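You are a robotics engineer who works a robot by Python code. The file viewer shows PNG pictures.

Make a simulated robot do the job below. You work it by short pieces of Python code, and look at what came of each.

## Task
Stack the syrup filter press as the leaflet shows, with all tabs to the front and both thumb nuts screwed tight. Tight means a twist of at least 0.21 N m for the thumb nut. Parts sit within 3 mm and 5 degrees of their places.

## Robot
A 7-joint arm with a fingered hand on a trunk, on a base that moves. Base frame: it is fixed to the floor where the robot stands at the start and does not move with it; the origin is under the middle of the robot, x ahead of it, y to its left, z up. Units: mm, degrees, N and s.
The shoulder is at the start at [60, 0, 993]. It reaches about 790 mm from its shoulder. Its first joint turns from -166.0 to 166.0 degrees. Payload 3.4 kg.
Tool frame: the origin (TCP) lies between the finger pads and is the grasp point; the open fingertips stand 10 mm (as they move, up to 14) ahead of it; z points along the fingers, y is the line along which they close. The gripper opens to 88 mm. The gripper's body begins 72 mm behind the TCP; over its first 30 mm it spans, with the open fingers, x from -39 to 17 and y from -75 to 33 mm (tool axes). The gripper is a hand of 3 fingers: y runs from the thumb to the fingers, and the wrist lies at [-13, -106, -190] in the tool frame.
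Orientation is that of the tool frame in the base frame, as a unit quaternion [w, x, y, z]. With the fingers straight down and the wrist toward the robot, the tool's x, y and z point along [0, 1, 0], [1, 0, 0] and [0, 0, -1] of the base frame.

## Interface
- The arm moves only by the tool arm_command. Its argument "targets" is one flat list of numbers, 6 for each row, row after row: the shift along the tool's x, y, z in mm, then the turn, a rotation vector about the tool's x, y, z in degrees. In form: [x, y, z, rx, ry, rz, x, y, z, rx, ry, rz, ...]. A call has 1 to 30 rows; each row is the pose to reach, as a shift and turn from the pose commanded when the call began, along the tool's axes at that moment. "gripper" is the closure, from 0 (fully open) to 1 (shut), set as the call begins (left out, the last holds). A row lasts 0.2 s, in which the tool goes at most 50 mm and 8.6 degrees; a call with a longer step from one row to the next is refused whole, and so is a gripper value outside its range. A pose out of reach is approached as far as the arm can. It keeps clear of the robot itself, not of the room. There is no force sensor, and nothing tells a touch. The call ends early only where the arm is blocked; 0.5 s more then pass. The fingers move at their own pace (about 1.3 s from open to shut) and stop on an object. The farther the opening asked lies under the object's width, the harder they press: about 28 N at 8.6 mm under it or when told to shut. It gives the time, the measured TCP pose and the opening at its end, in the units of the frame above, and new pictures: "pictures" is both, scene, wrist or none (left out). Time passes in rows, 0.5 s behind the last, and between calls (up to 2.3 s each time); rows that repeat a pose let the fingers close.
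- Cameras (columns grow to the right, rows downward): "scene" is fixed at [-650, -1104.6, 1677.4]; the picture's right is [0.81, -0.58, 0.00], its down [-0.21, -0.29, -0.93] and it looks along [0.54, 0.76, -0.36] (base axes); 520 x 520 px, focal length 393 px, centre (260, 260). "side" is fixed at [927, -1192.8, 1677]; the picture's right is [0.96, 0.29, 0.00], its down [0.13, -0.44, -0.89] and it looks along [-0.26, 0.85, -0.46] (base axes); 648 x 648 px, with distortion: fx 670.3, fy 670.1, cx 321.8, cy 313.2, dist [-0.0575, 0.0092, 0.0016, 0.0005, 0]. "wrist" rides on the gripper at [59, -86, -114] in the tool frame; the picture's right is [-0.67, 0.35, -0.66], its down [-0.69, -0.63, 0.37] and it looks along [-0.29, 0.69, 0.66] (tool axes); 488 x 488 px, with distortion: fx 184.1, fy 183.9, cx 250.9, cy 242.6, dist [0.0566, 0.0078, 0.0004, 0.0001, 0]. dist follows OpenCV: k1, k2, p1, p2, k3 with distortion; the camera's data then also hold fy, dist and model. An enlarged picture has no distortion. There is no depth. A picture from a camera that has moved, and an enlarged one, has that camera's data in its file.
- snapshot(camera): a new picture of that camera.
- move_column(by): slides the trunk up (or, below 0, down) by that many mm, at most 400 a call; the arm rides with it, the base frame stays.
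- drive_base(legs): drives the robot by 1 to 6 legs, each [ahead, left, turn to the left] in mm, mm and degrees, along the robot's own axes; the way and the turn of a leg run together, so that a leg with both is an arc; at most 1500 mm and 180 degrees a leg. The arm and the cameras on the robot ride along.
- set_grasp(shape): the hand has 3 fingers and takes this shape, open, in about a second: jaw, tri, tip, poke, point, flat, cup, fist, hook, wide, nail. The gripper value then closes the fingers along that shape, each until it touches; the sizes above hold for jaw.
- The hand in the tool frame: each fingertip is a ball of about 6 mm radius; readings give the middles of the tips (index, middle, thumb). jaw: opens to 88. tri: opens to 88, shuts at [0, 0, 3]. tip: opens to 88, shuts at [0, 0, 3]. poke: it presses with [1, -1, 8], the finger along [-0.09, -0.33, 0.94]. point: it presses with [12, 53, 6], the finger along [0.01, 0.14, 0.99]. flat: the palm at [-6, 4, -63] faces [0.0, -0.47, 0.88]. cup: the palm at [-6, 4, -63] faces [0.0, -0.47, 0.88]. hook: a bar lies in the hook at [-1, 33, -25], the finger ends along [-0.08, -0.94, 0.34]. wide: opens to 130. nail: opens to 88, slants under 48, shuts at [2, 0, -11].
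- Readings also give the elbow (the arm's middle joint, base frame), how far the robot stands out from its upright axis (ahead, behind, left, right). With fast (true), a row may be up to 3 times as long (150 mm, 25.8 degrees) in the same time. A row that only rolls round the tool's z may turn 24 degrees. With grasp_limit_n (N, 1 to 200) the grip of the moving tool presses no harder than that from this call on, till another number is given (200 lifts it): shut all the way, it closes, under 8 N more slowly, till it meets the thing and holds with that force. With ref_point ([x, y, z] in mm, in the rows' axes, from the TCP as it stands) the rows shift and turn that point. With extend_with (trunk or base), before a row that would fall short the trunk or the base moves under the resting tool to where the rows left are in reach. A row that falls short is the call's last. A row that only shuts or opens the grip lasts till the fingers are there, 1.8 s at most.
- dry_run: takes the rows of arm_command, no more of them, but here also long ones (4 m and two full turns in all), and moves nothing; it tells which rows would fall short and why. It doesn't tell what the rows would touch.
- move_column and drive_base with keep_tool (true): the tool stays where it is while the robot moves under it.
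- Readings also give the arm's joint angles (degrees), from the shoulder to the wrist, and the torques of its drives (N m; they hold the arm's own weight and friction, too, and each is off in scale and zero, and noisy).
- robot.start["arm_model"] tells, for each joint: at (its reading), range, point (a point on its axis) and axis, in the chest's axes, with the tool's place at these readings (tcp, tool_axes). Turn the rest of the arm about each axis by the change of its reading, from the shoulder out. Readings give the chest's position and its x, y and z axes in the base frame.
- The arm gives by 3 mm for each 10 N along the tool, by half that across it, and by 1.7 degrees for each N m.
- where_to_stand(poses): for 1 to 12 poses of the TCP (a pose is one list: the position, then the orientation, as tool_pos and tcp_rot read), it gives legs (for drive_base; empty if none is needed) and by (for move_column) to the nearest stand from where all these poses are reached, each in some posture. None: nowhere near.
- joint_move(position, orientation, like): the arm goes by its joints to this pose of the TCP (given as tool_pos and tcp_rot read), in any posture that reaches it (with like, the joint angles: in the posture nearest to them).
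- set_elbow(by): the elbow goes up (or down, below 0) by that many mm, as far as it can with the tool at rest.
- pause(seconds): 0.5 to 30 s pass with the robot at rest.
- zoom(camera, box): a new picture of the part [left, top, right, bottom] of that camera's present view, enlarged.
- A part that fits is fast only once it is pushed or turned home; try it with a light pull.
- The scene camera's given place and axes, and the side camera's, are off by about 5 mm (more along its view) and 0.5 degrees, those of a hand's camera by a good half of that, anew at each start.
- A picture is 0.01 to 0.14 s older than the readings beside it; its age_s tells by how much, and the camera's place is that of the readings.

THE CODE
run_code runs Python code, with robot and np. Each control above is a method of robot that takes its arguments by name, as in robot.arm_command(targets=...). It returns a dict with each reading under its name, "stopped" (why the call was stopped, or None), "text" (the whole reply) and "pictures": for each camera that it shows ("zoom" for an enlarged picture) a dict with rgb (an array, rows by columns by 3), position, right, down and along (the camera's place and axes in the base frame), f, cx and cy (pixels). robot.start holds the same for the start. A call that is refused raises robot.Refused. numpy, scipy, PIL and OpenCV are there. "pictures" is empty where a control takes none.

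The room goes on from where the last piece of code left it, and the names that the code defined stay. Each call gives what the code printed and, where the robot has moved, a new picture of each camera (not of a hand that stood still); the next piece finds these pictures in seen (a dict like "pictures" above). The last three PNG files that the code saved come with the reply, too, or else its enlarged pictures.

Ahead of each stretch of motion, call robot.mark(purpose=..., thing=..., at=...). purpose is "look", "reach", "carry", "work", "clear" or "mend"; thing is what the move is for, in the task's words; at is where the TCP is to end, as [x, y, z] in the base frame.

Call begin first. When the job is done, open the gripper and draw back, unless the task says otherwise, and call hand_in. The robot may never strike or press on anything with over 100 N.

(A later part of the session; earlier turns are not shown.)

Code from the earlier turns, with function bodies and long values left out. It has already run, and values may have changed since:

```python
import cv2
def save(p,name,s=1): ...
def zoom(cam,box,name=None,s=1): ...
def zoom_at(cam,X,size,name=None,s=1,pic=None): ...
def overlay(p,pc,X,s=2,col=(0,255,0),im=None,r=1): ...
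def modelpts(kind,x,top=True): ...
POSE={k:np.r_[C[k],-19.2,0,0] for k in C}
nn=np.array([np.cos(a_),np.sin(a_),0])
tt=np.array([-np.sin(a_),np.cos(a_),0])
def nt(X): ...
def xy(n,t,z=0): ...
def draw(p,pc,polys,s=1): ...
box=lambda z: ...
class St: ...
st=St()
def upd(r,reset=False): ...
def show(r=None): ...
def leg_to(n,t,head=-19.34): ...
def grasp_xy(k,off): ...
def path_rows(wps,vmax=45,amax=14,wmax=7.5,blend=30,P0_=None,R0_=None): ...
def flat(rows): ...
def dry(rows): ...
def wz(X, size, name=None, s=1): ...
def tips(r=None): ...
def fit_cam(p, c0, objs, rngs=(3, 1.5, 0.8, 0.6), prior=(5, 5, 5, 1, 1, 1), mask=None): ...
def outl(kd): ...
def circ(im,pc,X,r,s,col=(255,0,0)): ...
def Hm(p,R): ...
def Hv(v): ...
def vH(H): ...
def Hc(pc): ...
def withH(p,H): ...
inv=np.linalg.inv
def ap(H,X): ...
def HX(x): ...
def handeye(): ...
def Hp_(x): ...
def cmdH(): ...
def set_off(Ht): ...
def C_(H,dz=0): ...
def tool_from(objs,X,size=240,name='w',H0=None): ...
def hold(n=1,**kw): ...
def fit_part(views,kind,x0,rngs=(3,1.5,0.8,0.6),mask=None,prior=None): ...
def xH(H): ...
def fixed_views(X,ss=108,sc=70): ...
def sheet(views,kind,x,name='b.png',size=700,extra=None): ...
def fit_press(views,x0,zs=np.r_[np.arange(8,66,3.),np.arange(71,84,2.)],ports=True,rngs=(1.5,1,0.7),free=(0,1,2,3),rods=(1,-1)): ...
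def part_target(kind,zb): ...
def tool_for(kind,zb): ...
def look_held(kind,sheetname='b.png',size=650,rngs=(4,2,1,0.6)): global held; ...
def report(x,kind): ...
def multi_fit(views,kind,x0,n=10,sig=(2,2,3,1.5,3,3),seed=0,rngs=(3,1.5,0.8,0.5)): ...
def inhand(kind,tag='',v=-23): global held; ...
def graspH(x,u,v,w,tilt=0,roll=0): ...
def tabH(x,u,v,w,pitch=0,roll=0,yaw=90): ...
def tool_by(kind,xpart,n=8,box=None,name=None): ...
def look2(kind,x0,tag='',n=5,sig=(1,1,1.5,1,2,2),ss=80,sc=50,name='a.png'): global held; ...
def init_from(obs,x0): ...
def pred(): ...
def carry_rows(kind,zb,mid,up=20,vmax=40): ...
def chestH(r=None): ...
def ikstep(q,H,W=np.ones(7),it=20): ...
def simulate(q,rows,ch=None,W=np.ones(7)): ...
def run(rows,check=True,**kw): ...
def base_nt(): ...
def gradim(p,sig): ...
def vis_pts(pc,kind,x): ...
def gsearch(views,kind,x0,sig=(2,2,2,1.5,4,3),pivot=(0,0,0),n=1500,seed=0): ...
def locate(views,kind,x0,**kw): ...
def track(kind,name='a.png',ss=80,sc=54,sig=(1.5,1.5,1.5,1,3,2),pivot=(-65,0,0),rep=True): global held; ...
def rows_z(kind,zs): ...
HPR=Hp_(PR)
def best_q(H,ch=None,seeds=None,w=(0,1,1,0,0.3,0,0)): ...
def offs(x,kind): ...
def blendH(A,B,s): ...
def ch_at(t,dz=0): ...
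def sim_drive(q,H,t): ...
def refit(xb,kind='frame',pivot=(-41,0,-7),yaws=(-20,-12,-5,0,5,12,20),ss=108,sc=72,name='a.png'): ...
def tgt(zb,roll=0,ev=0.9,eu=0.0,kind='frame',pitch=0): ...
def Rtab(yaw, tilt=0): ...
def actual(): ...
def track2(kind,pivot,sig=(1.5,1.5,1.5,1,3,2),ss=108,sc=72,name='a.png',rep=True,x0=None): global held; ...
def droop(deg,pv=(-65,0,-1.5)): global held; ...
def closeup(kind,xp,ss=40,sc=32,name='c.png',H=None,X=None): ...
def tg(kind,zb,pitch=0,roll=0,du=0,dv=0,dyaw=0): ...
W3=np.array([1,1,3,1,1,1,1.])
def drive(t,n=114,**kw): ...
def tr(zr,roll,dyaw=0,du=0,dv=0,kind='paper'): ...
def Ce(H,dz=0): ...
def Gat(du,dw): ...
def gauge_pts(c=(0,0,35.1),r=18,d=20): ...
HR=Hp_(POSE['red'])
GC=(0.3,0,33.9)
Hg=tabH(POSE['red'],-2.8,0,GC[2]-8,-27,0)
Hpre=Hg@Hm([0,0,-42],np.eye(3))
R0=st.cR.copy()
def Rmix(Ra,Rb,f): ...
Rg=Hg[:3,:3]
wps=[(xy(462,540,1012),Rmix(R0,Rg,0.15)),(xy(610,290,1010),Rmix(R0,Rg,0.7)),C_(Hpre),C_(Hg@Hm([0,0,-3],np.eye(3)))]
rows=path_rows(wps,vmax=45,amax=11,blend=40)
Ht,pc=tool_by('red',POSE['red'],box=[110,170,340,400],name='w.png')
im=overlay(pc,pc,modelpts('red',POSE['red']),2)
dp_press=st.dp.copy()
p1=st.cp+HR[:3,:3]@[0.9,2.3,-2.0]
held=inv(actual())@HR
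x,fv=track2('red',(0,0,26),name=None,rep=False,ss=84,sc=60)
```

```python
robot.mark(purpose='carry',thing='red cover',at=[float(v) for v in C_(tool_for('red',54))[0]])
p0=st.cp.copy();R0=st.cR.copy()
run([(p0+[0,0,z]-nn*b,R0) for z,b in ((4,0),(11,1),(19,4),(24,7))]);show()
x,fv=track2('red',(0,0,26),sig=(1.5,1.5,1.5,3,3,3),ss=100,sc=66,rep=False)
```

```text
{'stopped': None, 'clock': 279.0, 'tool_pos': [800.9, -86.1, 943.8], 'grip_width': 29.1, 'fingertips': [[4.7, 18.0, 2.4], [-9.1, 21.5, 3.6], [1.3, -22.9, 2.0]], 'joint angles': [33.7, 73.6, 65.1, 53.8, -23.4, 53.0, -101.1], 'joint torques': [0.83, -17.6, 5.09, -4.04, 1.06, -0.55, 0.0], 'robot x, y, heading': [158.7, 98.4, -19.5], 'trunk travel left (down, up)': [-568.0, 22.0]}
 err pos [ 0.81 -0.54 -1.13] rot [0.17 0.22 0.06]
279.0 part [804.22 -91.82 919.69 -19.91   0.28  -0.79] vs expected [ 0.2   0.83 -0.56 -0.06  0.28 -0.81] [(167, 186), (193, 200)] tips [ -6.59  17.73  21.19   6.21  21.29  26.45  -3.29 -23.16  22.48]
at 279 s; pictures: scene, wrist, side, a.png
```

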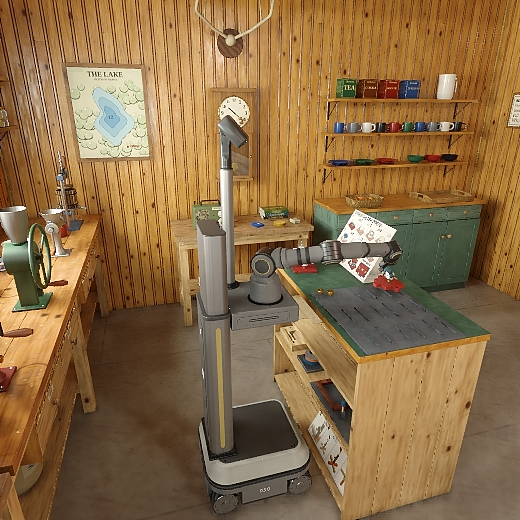

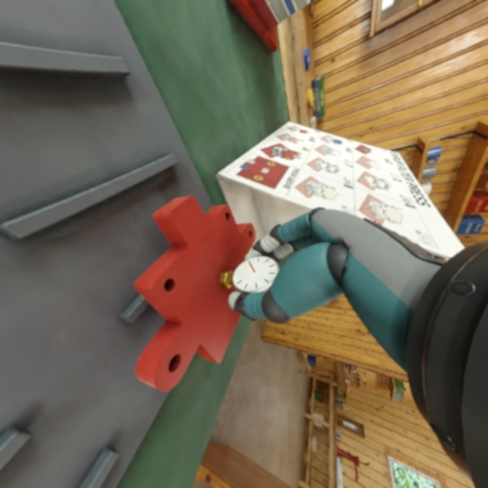

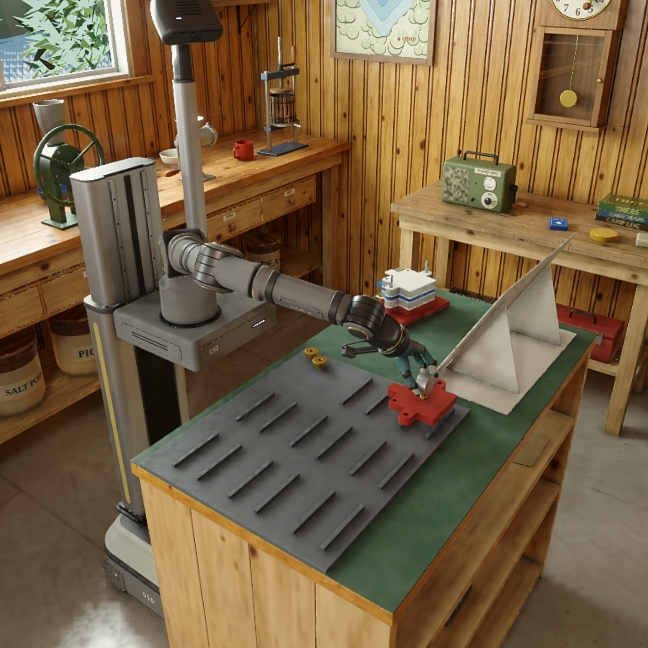

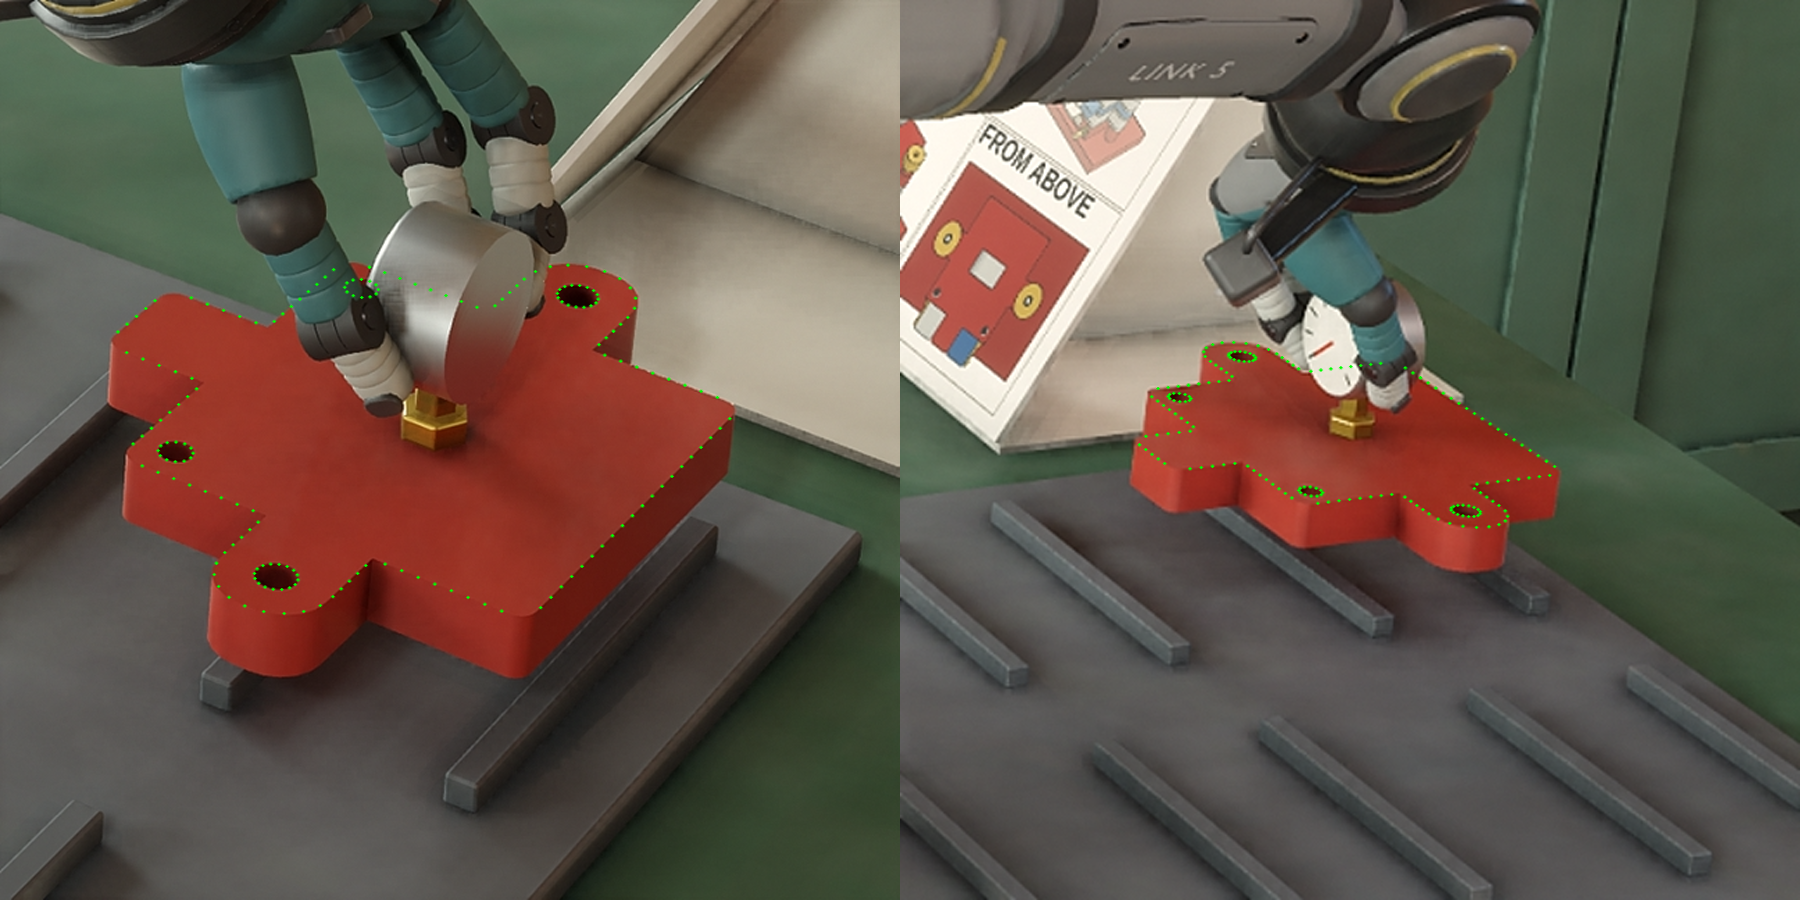

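```python
dp_red=st.dp.copy();st.dp=dp_press.copy()
Hh=tool_for('red',95)
Hm_=Hh.copy();Hm_[:3,3]+=-tt*150+nn*40+[0,0,20]
pa=xy(665,235,1005)+st.dp
wps=[(pa,Rmix(st.cR,Hh[:3,:3],0.25)),C_(Hm_),C_(Hh,14),C_(Hh)]
rows=path_rows(wps,vmax=36,amax=7,blend=40)
print(len(rows));dry(rows)
print(simulate(st.r['joint angles'],rows,W=W3)[::2].round(0))
for p,R in rows[::2]:
    H=Hm(p-st.dp,R)@held;print(nt(H[:3,3]),xH(H)[3:])
```

```text
20
every row is in reach
fingertips at the last pose, as now bent (base frame): [[692.0, 405.0, 1028.0], [705.0, 401.0, 1035.0], [674.0, 369.0, 1030.0]]
[[  36.   72.   65.   59.  -23.   51. -100.    0.]
 [  42.   65.   66.   72.  -22.   45.  -96.    0.]
 [  50.   54.   69.   91.  -18.   37.  -91.    0.]
 [  55.   43.   74.  105.  -12.   29.  -85.    0.]
 [  51.   32.   75.  112.   -8.   22.  -75.    0.]
 [  42.   21.   74.  114.   -5.   17.  -63.    0.]
 [  22.   14.   62.  112.  -12.   16.  -41.    0.]
 [  -3.   18.   49.  105.  -36.   20.  -13.    0.]
 [ -18.   25.   43.   96.  -50.   26.    3.    0.]
 [ -23.   29.   41.   92.  -56.   28.    8.    0.]]
[783.8  184.12 923.68] [-20.11   0.01  -0.86]
[755.55 196.51 937.41] [-20.83   0.    -0.81]
[704.69 218.83 962.12] [-22.11  -0.    -0.72]
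[657.28 258.03 985.02] [-24.05  -0.01  -0.58]
[626.03 317.91 999.85] [-26.75  -0.02  -0.39]
[ 595.26  378.41 1014.44] [-29.46  -0.01  -0.2 ]
[ 566.21  439.78 1026.72] [-32.17  -0.    -0.  ]
[ 546.33  505.86 1026.71] [-32.23   0.     0.  ]
[ 530.67  564.56 1024.36] [-32.23   0.     0.  ]
[ 523.84  590.18 1016.09] [-32.23   0.     0.  ]
at 279 s; pictures: scene, wrist, side
```

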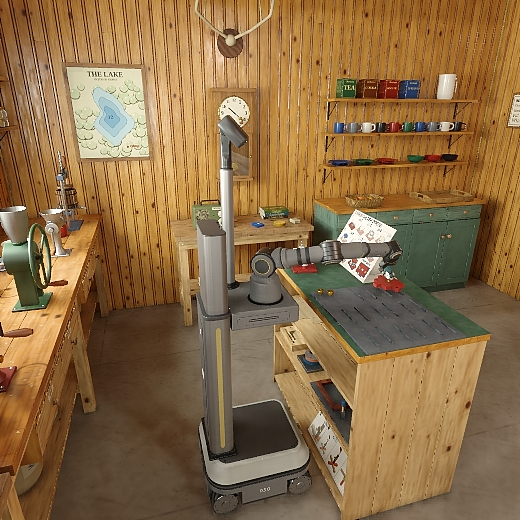

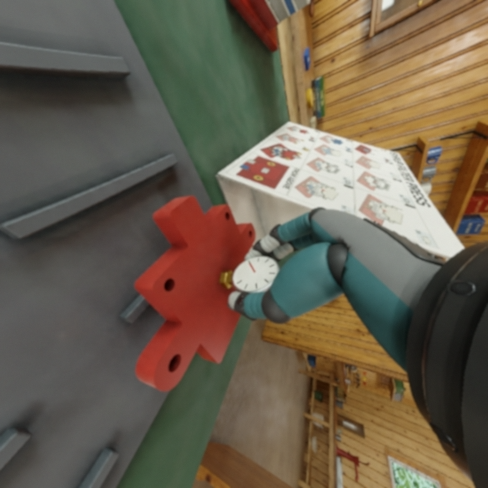

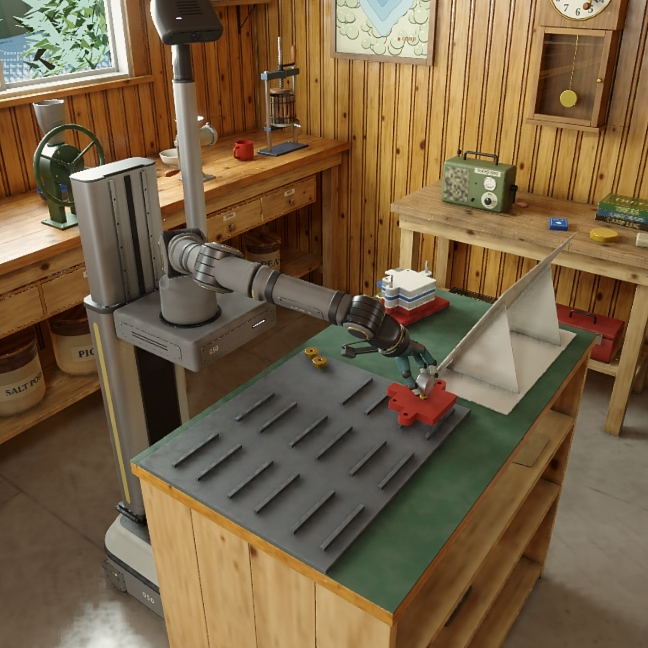

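```python
run(rows);show()
x,fv=track2('red',(0,0,26),sig=(2,2,2,3,3,3))
```

```text
{'stopped': None, 'clock': 284.1, 'tool_pos': [686.0, 387.9, 1032.4], 'grip_width': 28.7, 'fingertips': [[4.7, 18.0, 2.4], [-9.1, 21.5, 3.6], [1.0, -21.9, 1.6]], 'joint angles': [-32.3, 27.2, 28.6, 91.9, -44.4, 23.5, 0.8], 'joint torques': [1.09, -14.4, 1.85, -7.12, -0.27, -1.19, -0.13], 'robot x, y, heading': [158.7, 98.4, -19.5], 'trunk travel left (down, up)': [-568.0, 22.0]}
 err pos [ 1.11 -0.3  -0.93] rot [0.01 0.49 0.27]
284.1 part [ 688.82  380.48 1008.63  -32.55    0.79   -0.64] vs expected [-1.82 -2.63  0.25 -0.59  0.37 -0.39] [(181, 192), (174, 192)] tips [ -6.8   20.72  21.05   5.93  24.38  26.42  -3.02 -19.15  22.6 ]
underside holes off the rods: L [ 0.93 -3.13 93.54] R [ 0.19 -3.12 95.06] ypr [-0.32  0.79 -0.64]
at 284 s; pictures: scene, wrist, side, a.png
```

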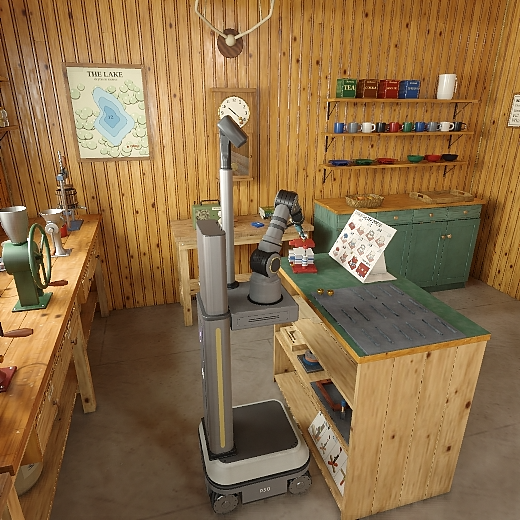

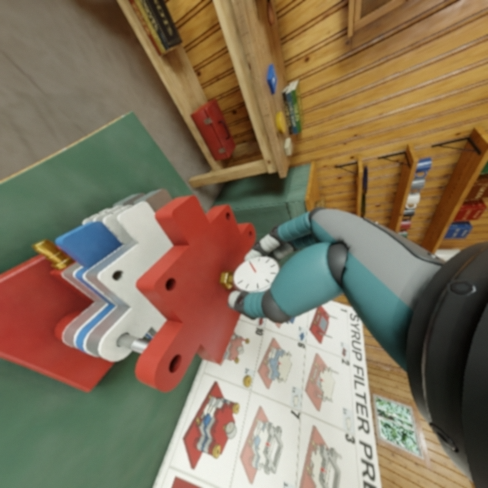

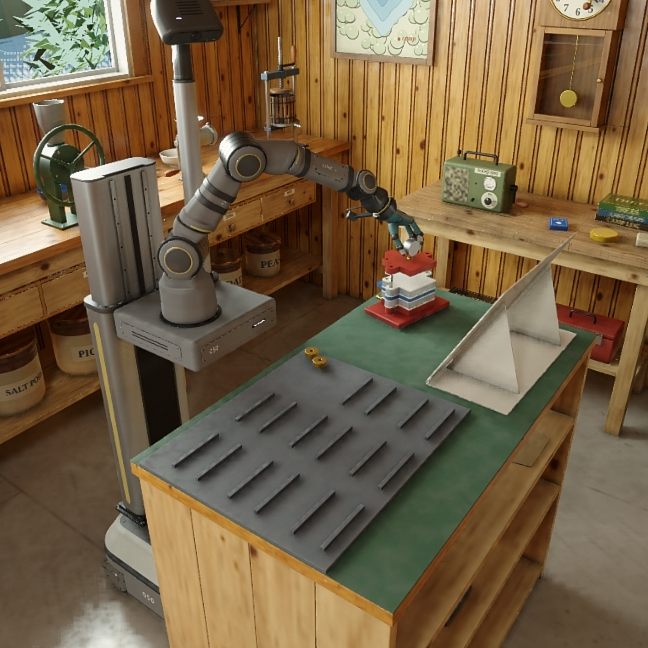

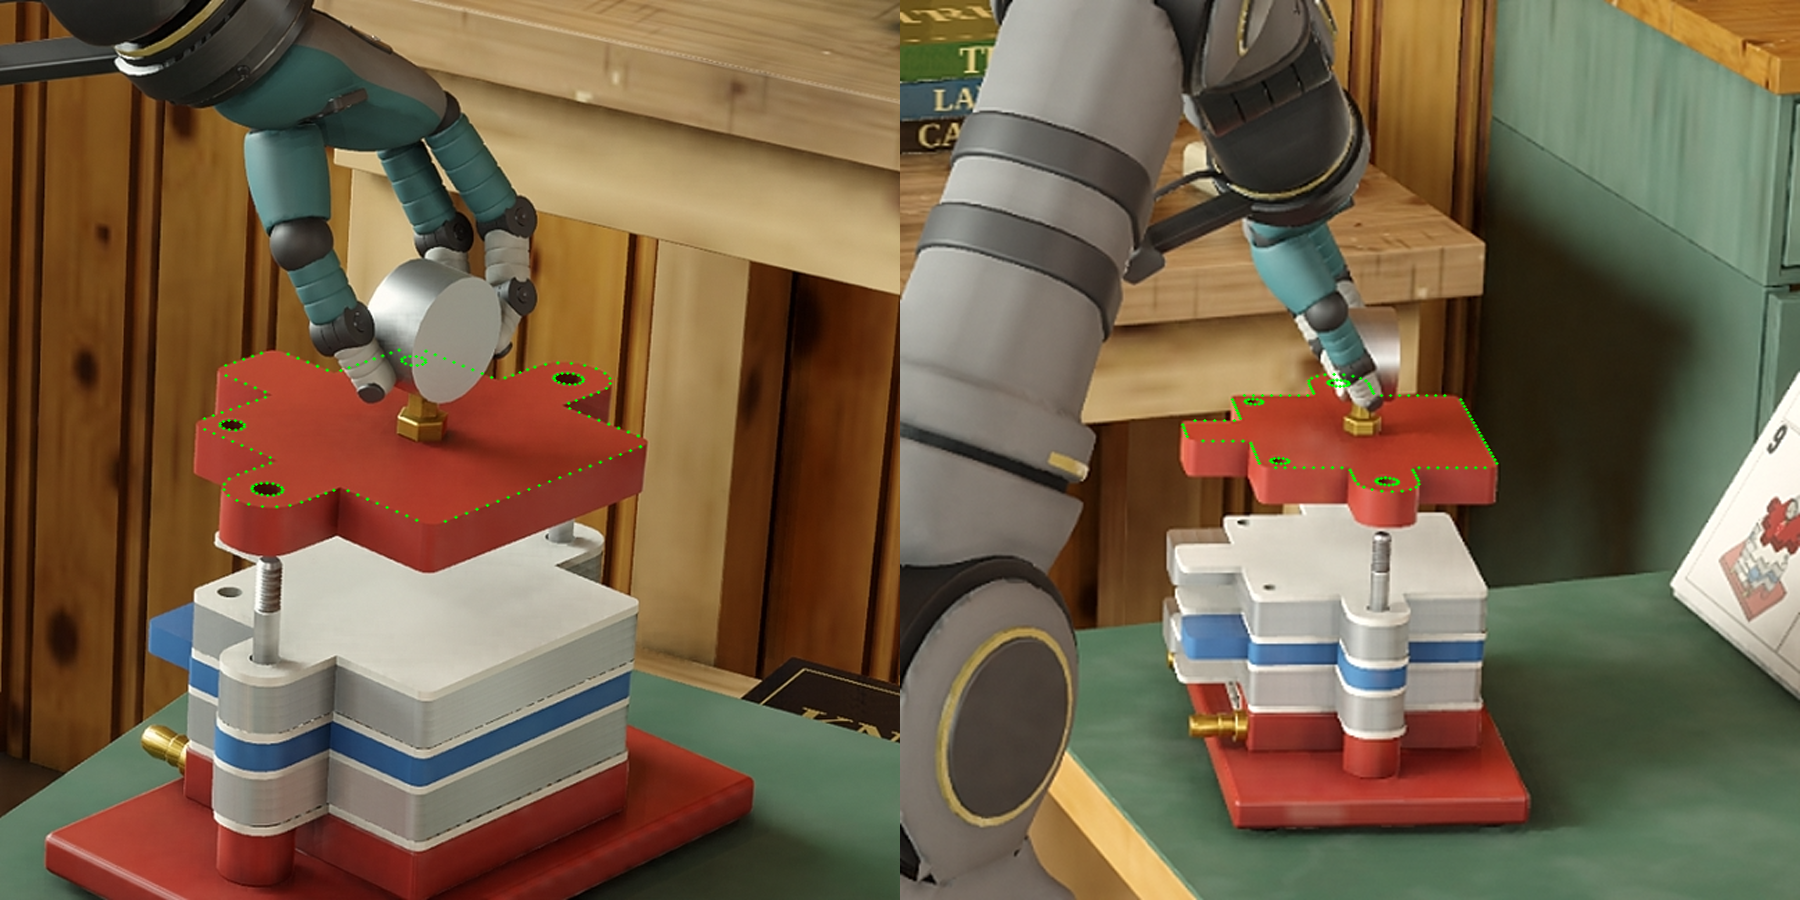

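```python
rows=[tg('red',91,du=-0.2),tg('red',87.7,du=-0.2)]
run(rows);show()
x,fv=track2('red',(0,0,26),sig=(1,1,1,1,1,1))
```

```text
{'stopped': None, 'clock': 284.9, 'tool_pos': [685.4, 391.3, 1026.9], 'grip_width': 28.8, 'fingertips': [[4.7, 18.0, 2.4], [-9.1, 21.5, 3.6], [1.0, -21.9, 1.6]], 'joint angles': [-35.1, 27.2, 25.5, 93.1, -47.8, 21.3, 5.0], 'joint torques': [0.4, -13.56, 1.35, -7.67, -0.48, -0.98, -0.01], 'robot x, y, heading': [158.7, 98.4, -19.5], 'trunk travel left (down, up)': [-568.0, 22.0]}
 err pos [0.24 0.14 0.18] rot [ 0.03  0.22 -0.07]
284.9 part [ 689.15  383.97 1002.66  -32.76    0.04    0.39] vs expected [ 0.38  0.04 -0.49 -0.19  0.26  0.23] [(179, 191), (172, 195)] tips [ -7.25  20.55  21.44   5.44  24.27  26.84  -3.35 -19.3   23.16]
underside holes off the rods: L [-0.18  0.28 88.78] R [-1.45  0.29 87.86] ypr [-0.54  0.04  0.39]
at 285 s; pictures: scene, wrist, side, a.png
```

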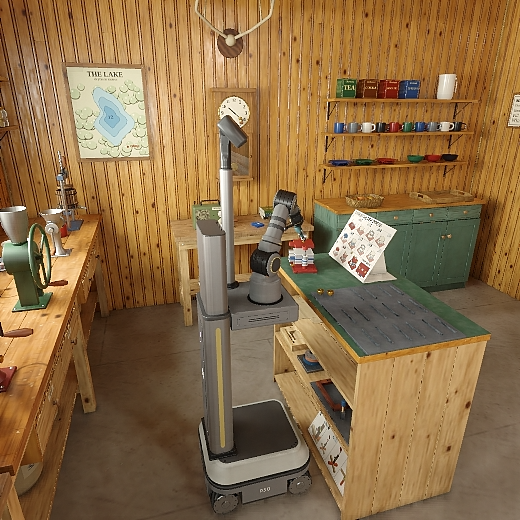

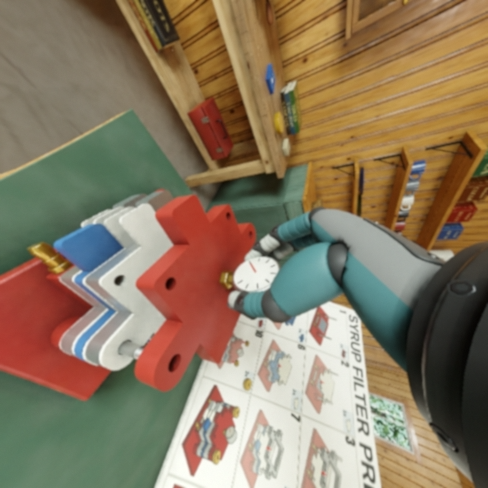

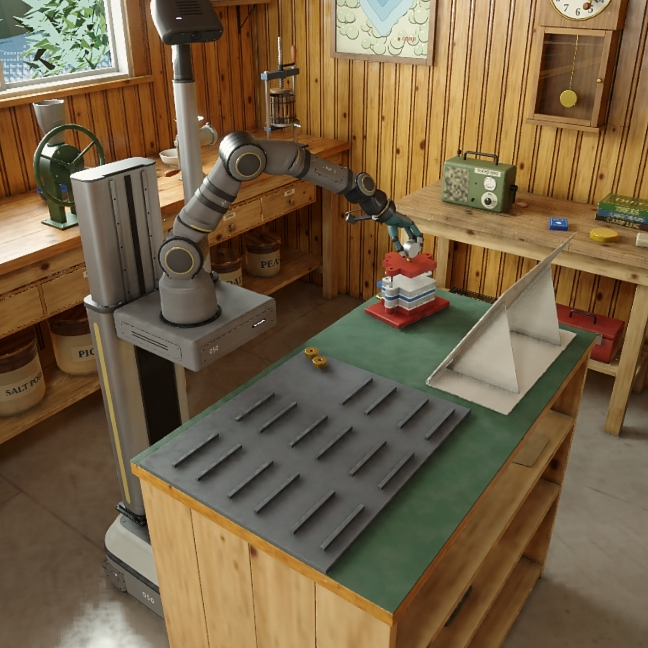

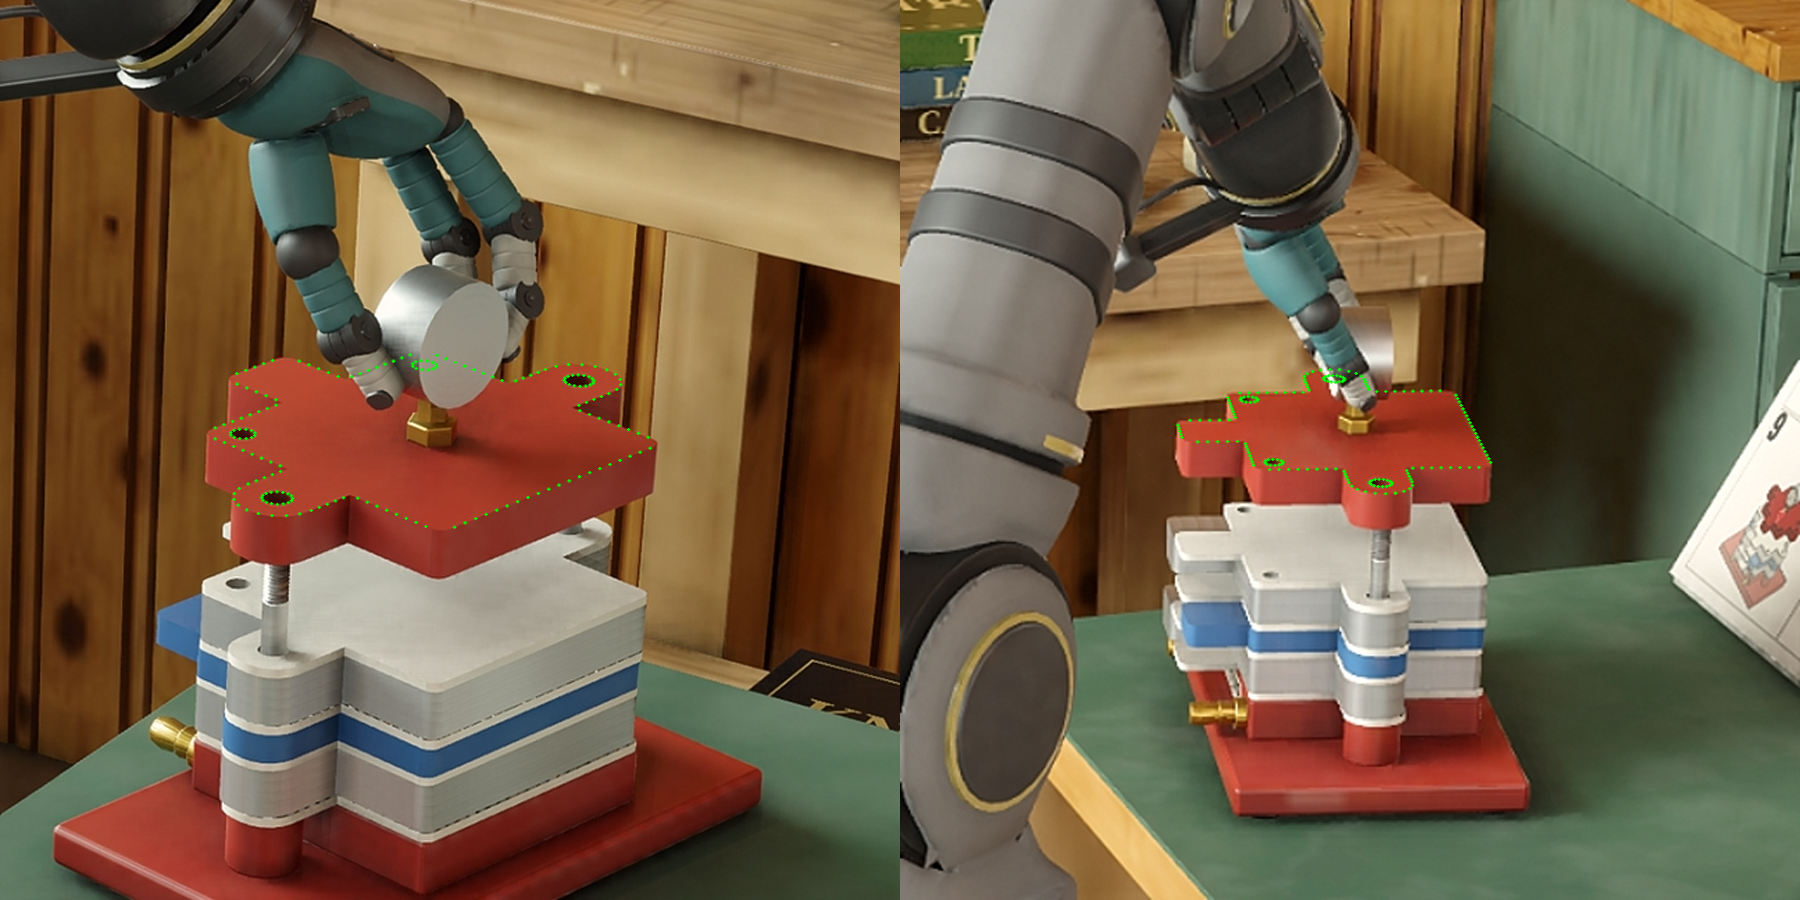

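```python
rows=[tg('red',z,du=-0.45,dv=0.2,dyaw=-0.1) for z in (87,85,82.5)]
run(rows);show()
x,fv=track2('red',(0,0,26),sig=(1,1,1.5,1,2,2))
```

```text
{'stopped': None, 'clock': 285.9, 'tool_pos': [687.0, 391.4, 1020.9], 'grip_width': 28.7, 'fingertips': [[4.7, 18.0, 2.4], [-8.6, 20.4, 3.7], [1.0, -21.9, 1.6]], 'joint angles': [-35.1, 28.0, 25.6, 92.8, -47.8, 21.3, 4.3], 'joint torques': [0.95, -13.66, 1.67, -7.64, -0.41, -1.08, -0.12], 'robot x, y, heading': [158.7, 98.4, -19.5], 'trunk travel left (down, up)': [-568.0, 22.0]}
 err pos [1.48 0.27 0.03] rot [-0.14  0.36 -0.03]
285.9 part [689.47 383.99 997.27 -32.26   0.6   -0.3 ] vs expected [-1.18  0.13  0.59  0.02  0.57 -0.08] [(179, 192), (172, 190)] tips [ -6.38  21.04  20.82   5.89  23.65  26.01  -2.52 -18.81  22.52]
underside holes off the rods: L [-0.67  0.28 82.59] R [-0.74  0.28 83.29] ypr [-0.03  0.6  -0.3 ]
at 286 s; pictures: scene, wrist, side, a.png
```

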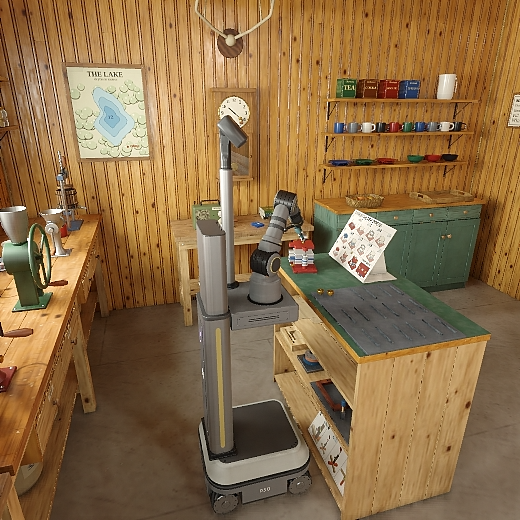

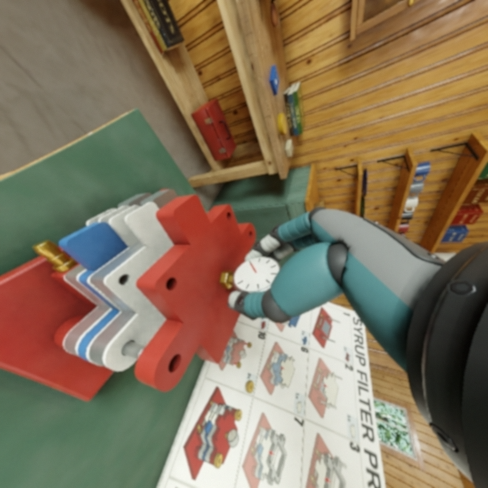

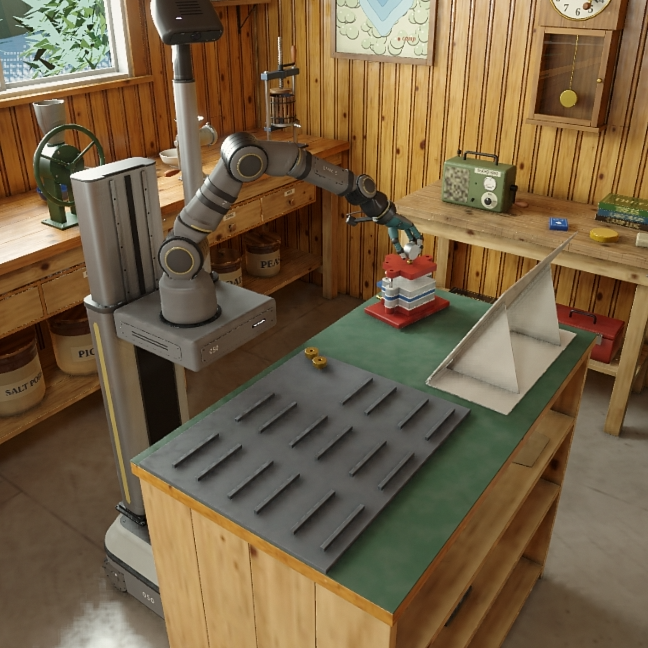

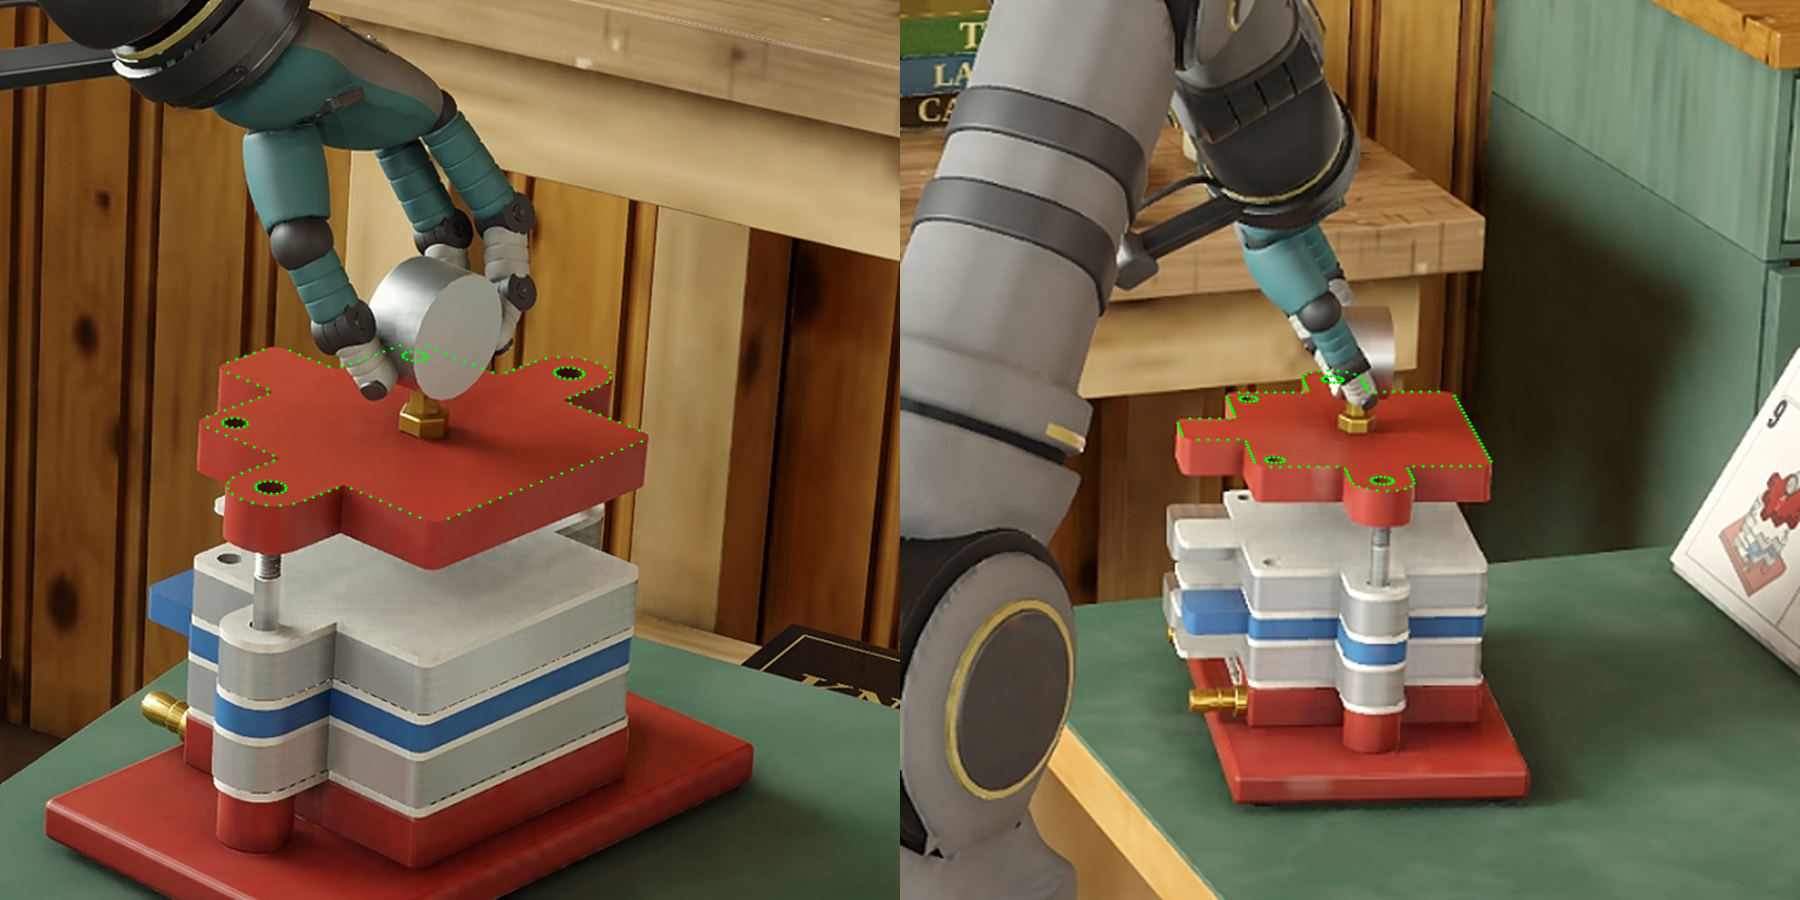

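```python
p0=st.cp.copy();R0=st.cR.copy()
run([(p0+[0,0,-z],R0) for z in (3,8,14,20,25,28,29.8)]);show()
x,fv=track2('red',(0,0,26),sig=(1,1,2,1,2,2))
```

```text
{'stopped': None, 'clock': 287.9, 'tool_pos': [685.8, 390.2, 991.3], 'grip_width': 25.9, 'fingertips': [[5.7, 14.6, 3.1], [-8.8, 18.7, 3.2], [0.3, -17.8, 1.9]], 'joint angles': [-39.5, 29.8, 19.8, 94.8, -53.0, 16.8, 11.0], 'joint torques': [0.98, -14.41, 1.59, -7.14, -0.26, -0.72, -0.09], 'robot x, y, heading': [158.7, 98.4, -19.5], 'trunk travel left (down, up)': [-568.0, 22.0]}
 err pos [ 0.28 -0.93  0.23] rot [-0.03  0.33  0.  ]
287.9 part [689.9  383.85 968.38 -32.68  -0.15  -0.03] vs expected [ 1.62  1.01  0.71 -0.45 -0.78  0.16] [(137, 186), (164, 190)] tips [ -7.54  15.93  18.99   5.24  20.34  25.65  -2.26 -16.37  22.01]
underside holes off the rods: L [ 0.48  0.46 54.02] R [-0.59  0.47 54.08] ypr [-0.45 -0.15 -0.03]
at 288 s; pictures: scene, wrist, side, a.png
```

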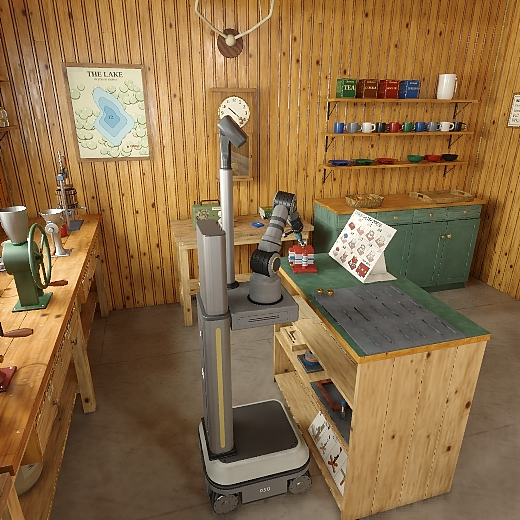

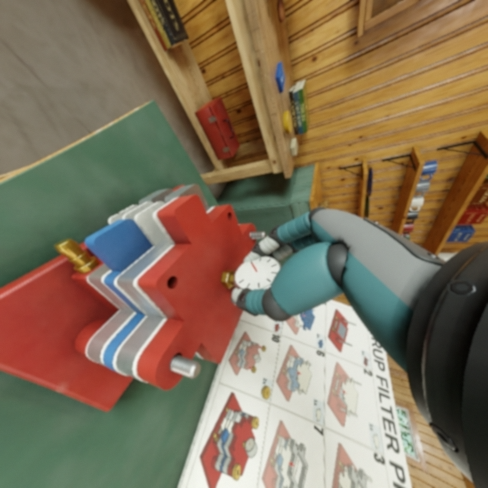

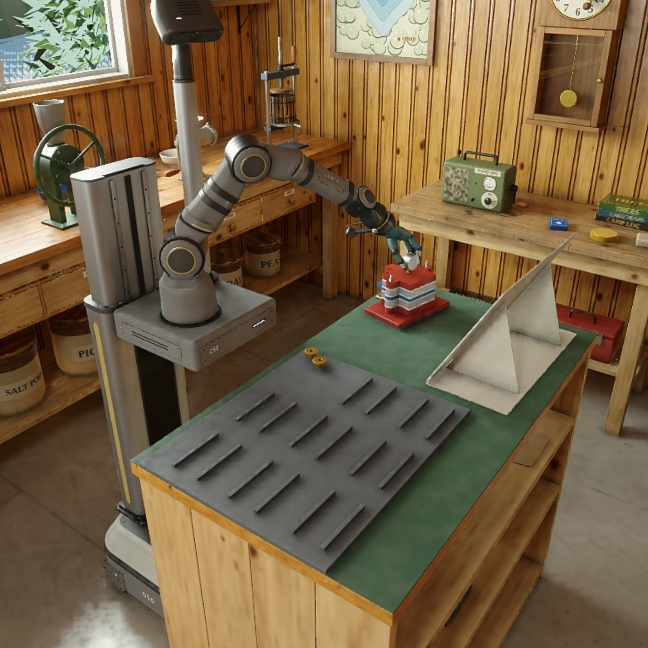

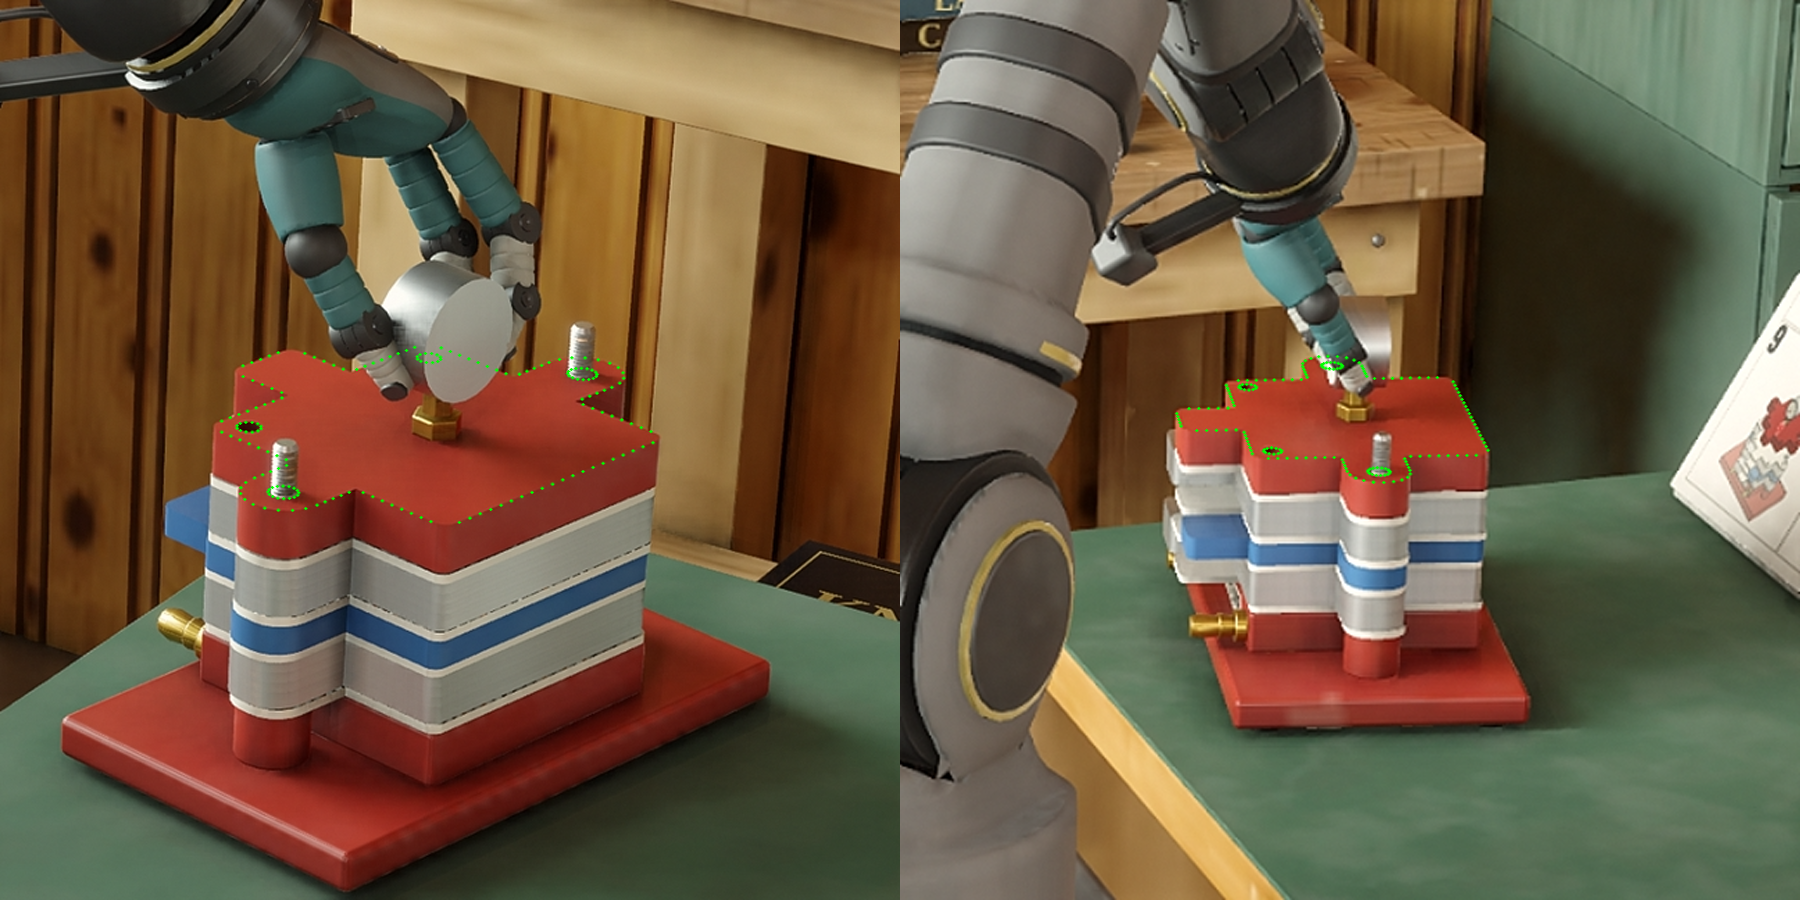

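```python
POSE['red_final']=x.copy()
NX=np.array([538.4,51.6,882])
fn=fixed_views(NX,48,32)
save(np.hstack([cv2.resize(p['rgb'],(900,900),interpolation=cv2.INTER_CUBIC) for p in fn]),'n.png')
a=zoom('wrist',[170,310,410,488],'lf',2)
fr=[zoom_at('side',ap(HPR,[0,s*68,78]),16) for s in(-1,1)]
save(np.hstack([cv2.resize(p['rgb'],(700,700),interpolation=cv2.INTER_CUBIC) for p in fr]),'r.png')
```

```text
at 288 s; pictures: n.png, lf.png, r.png
```

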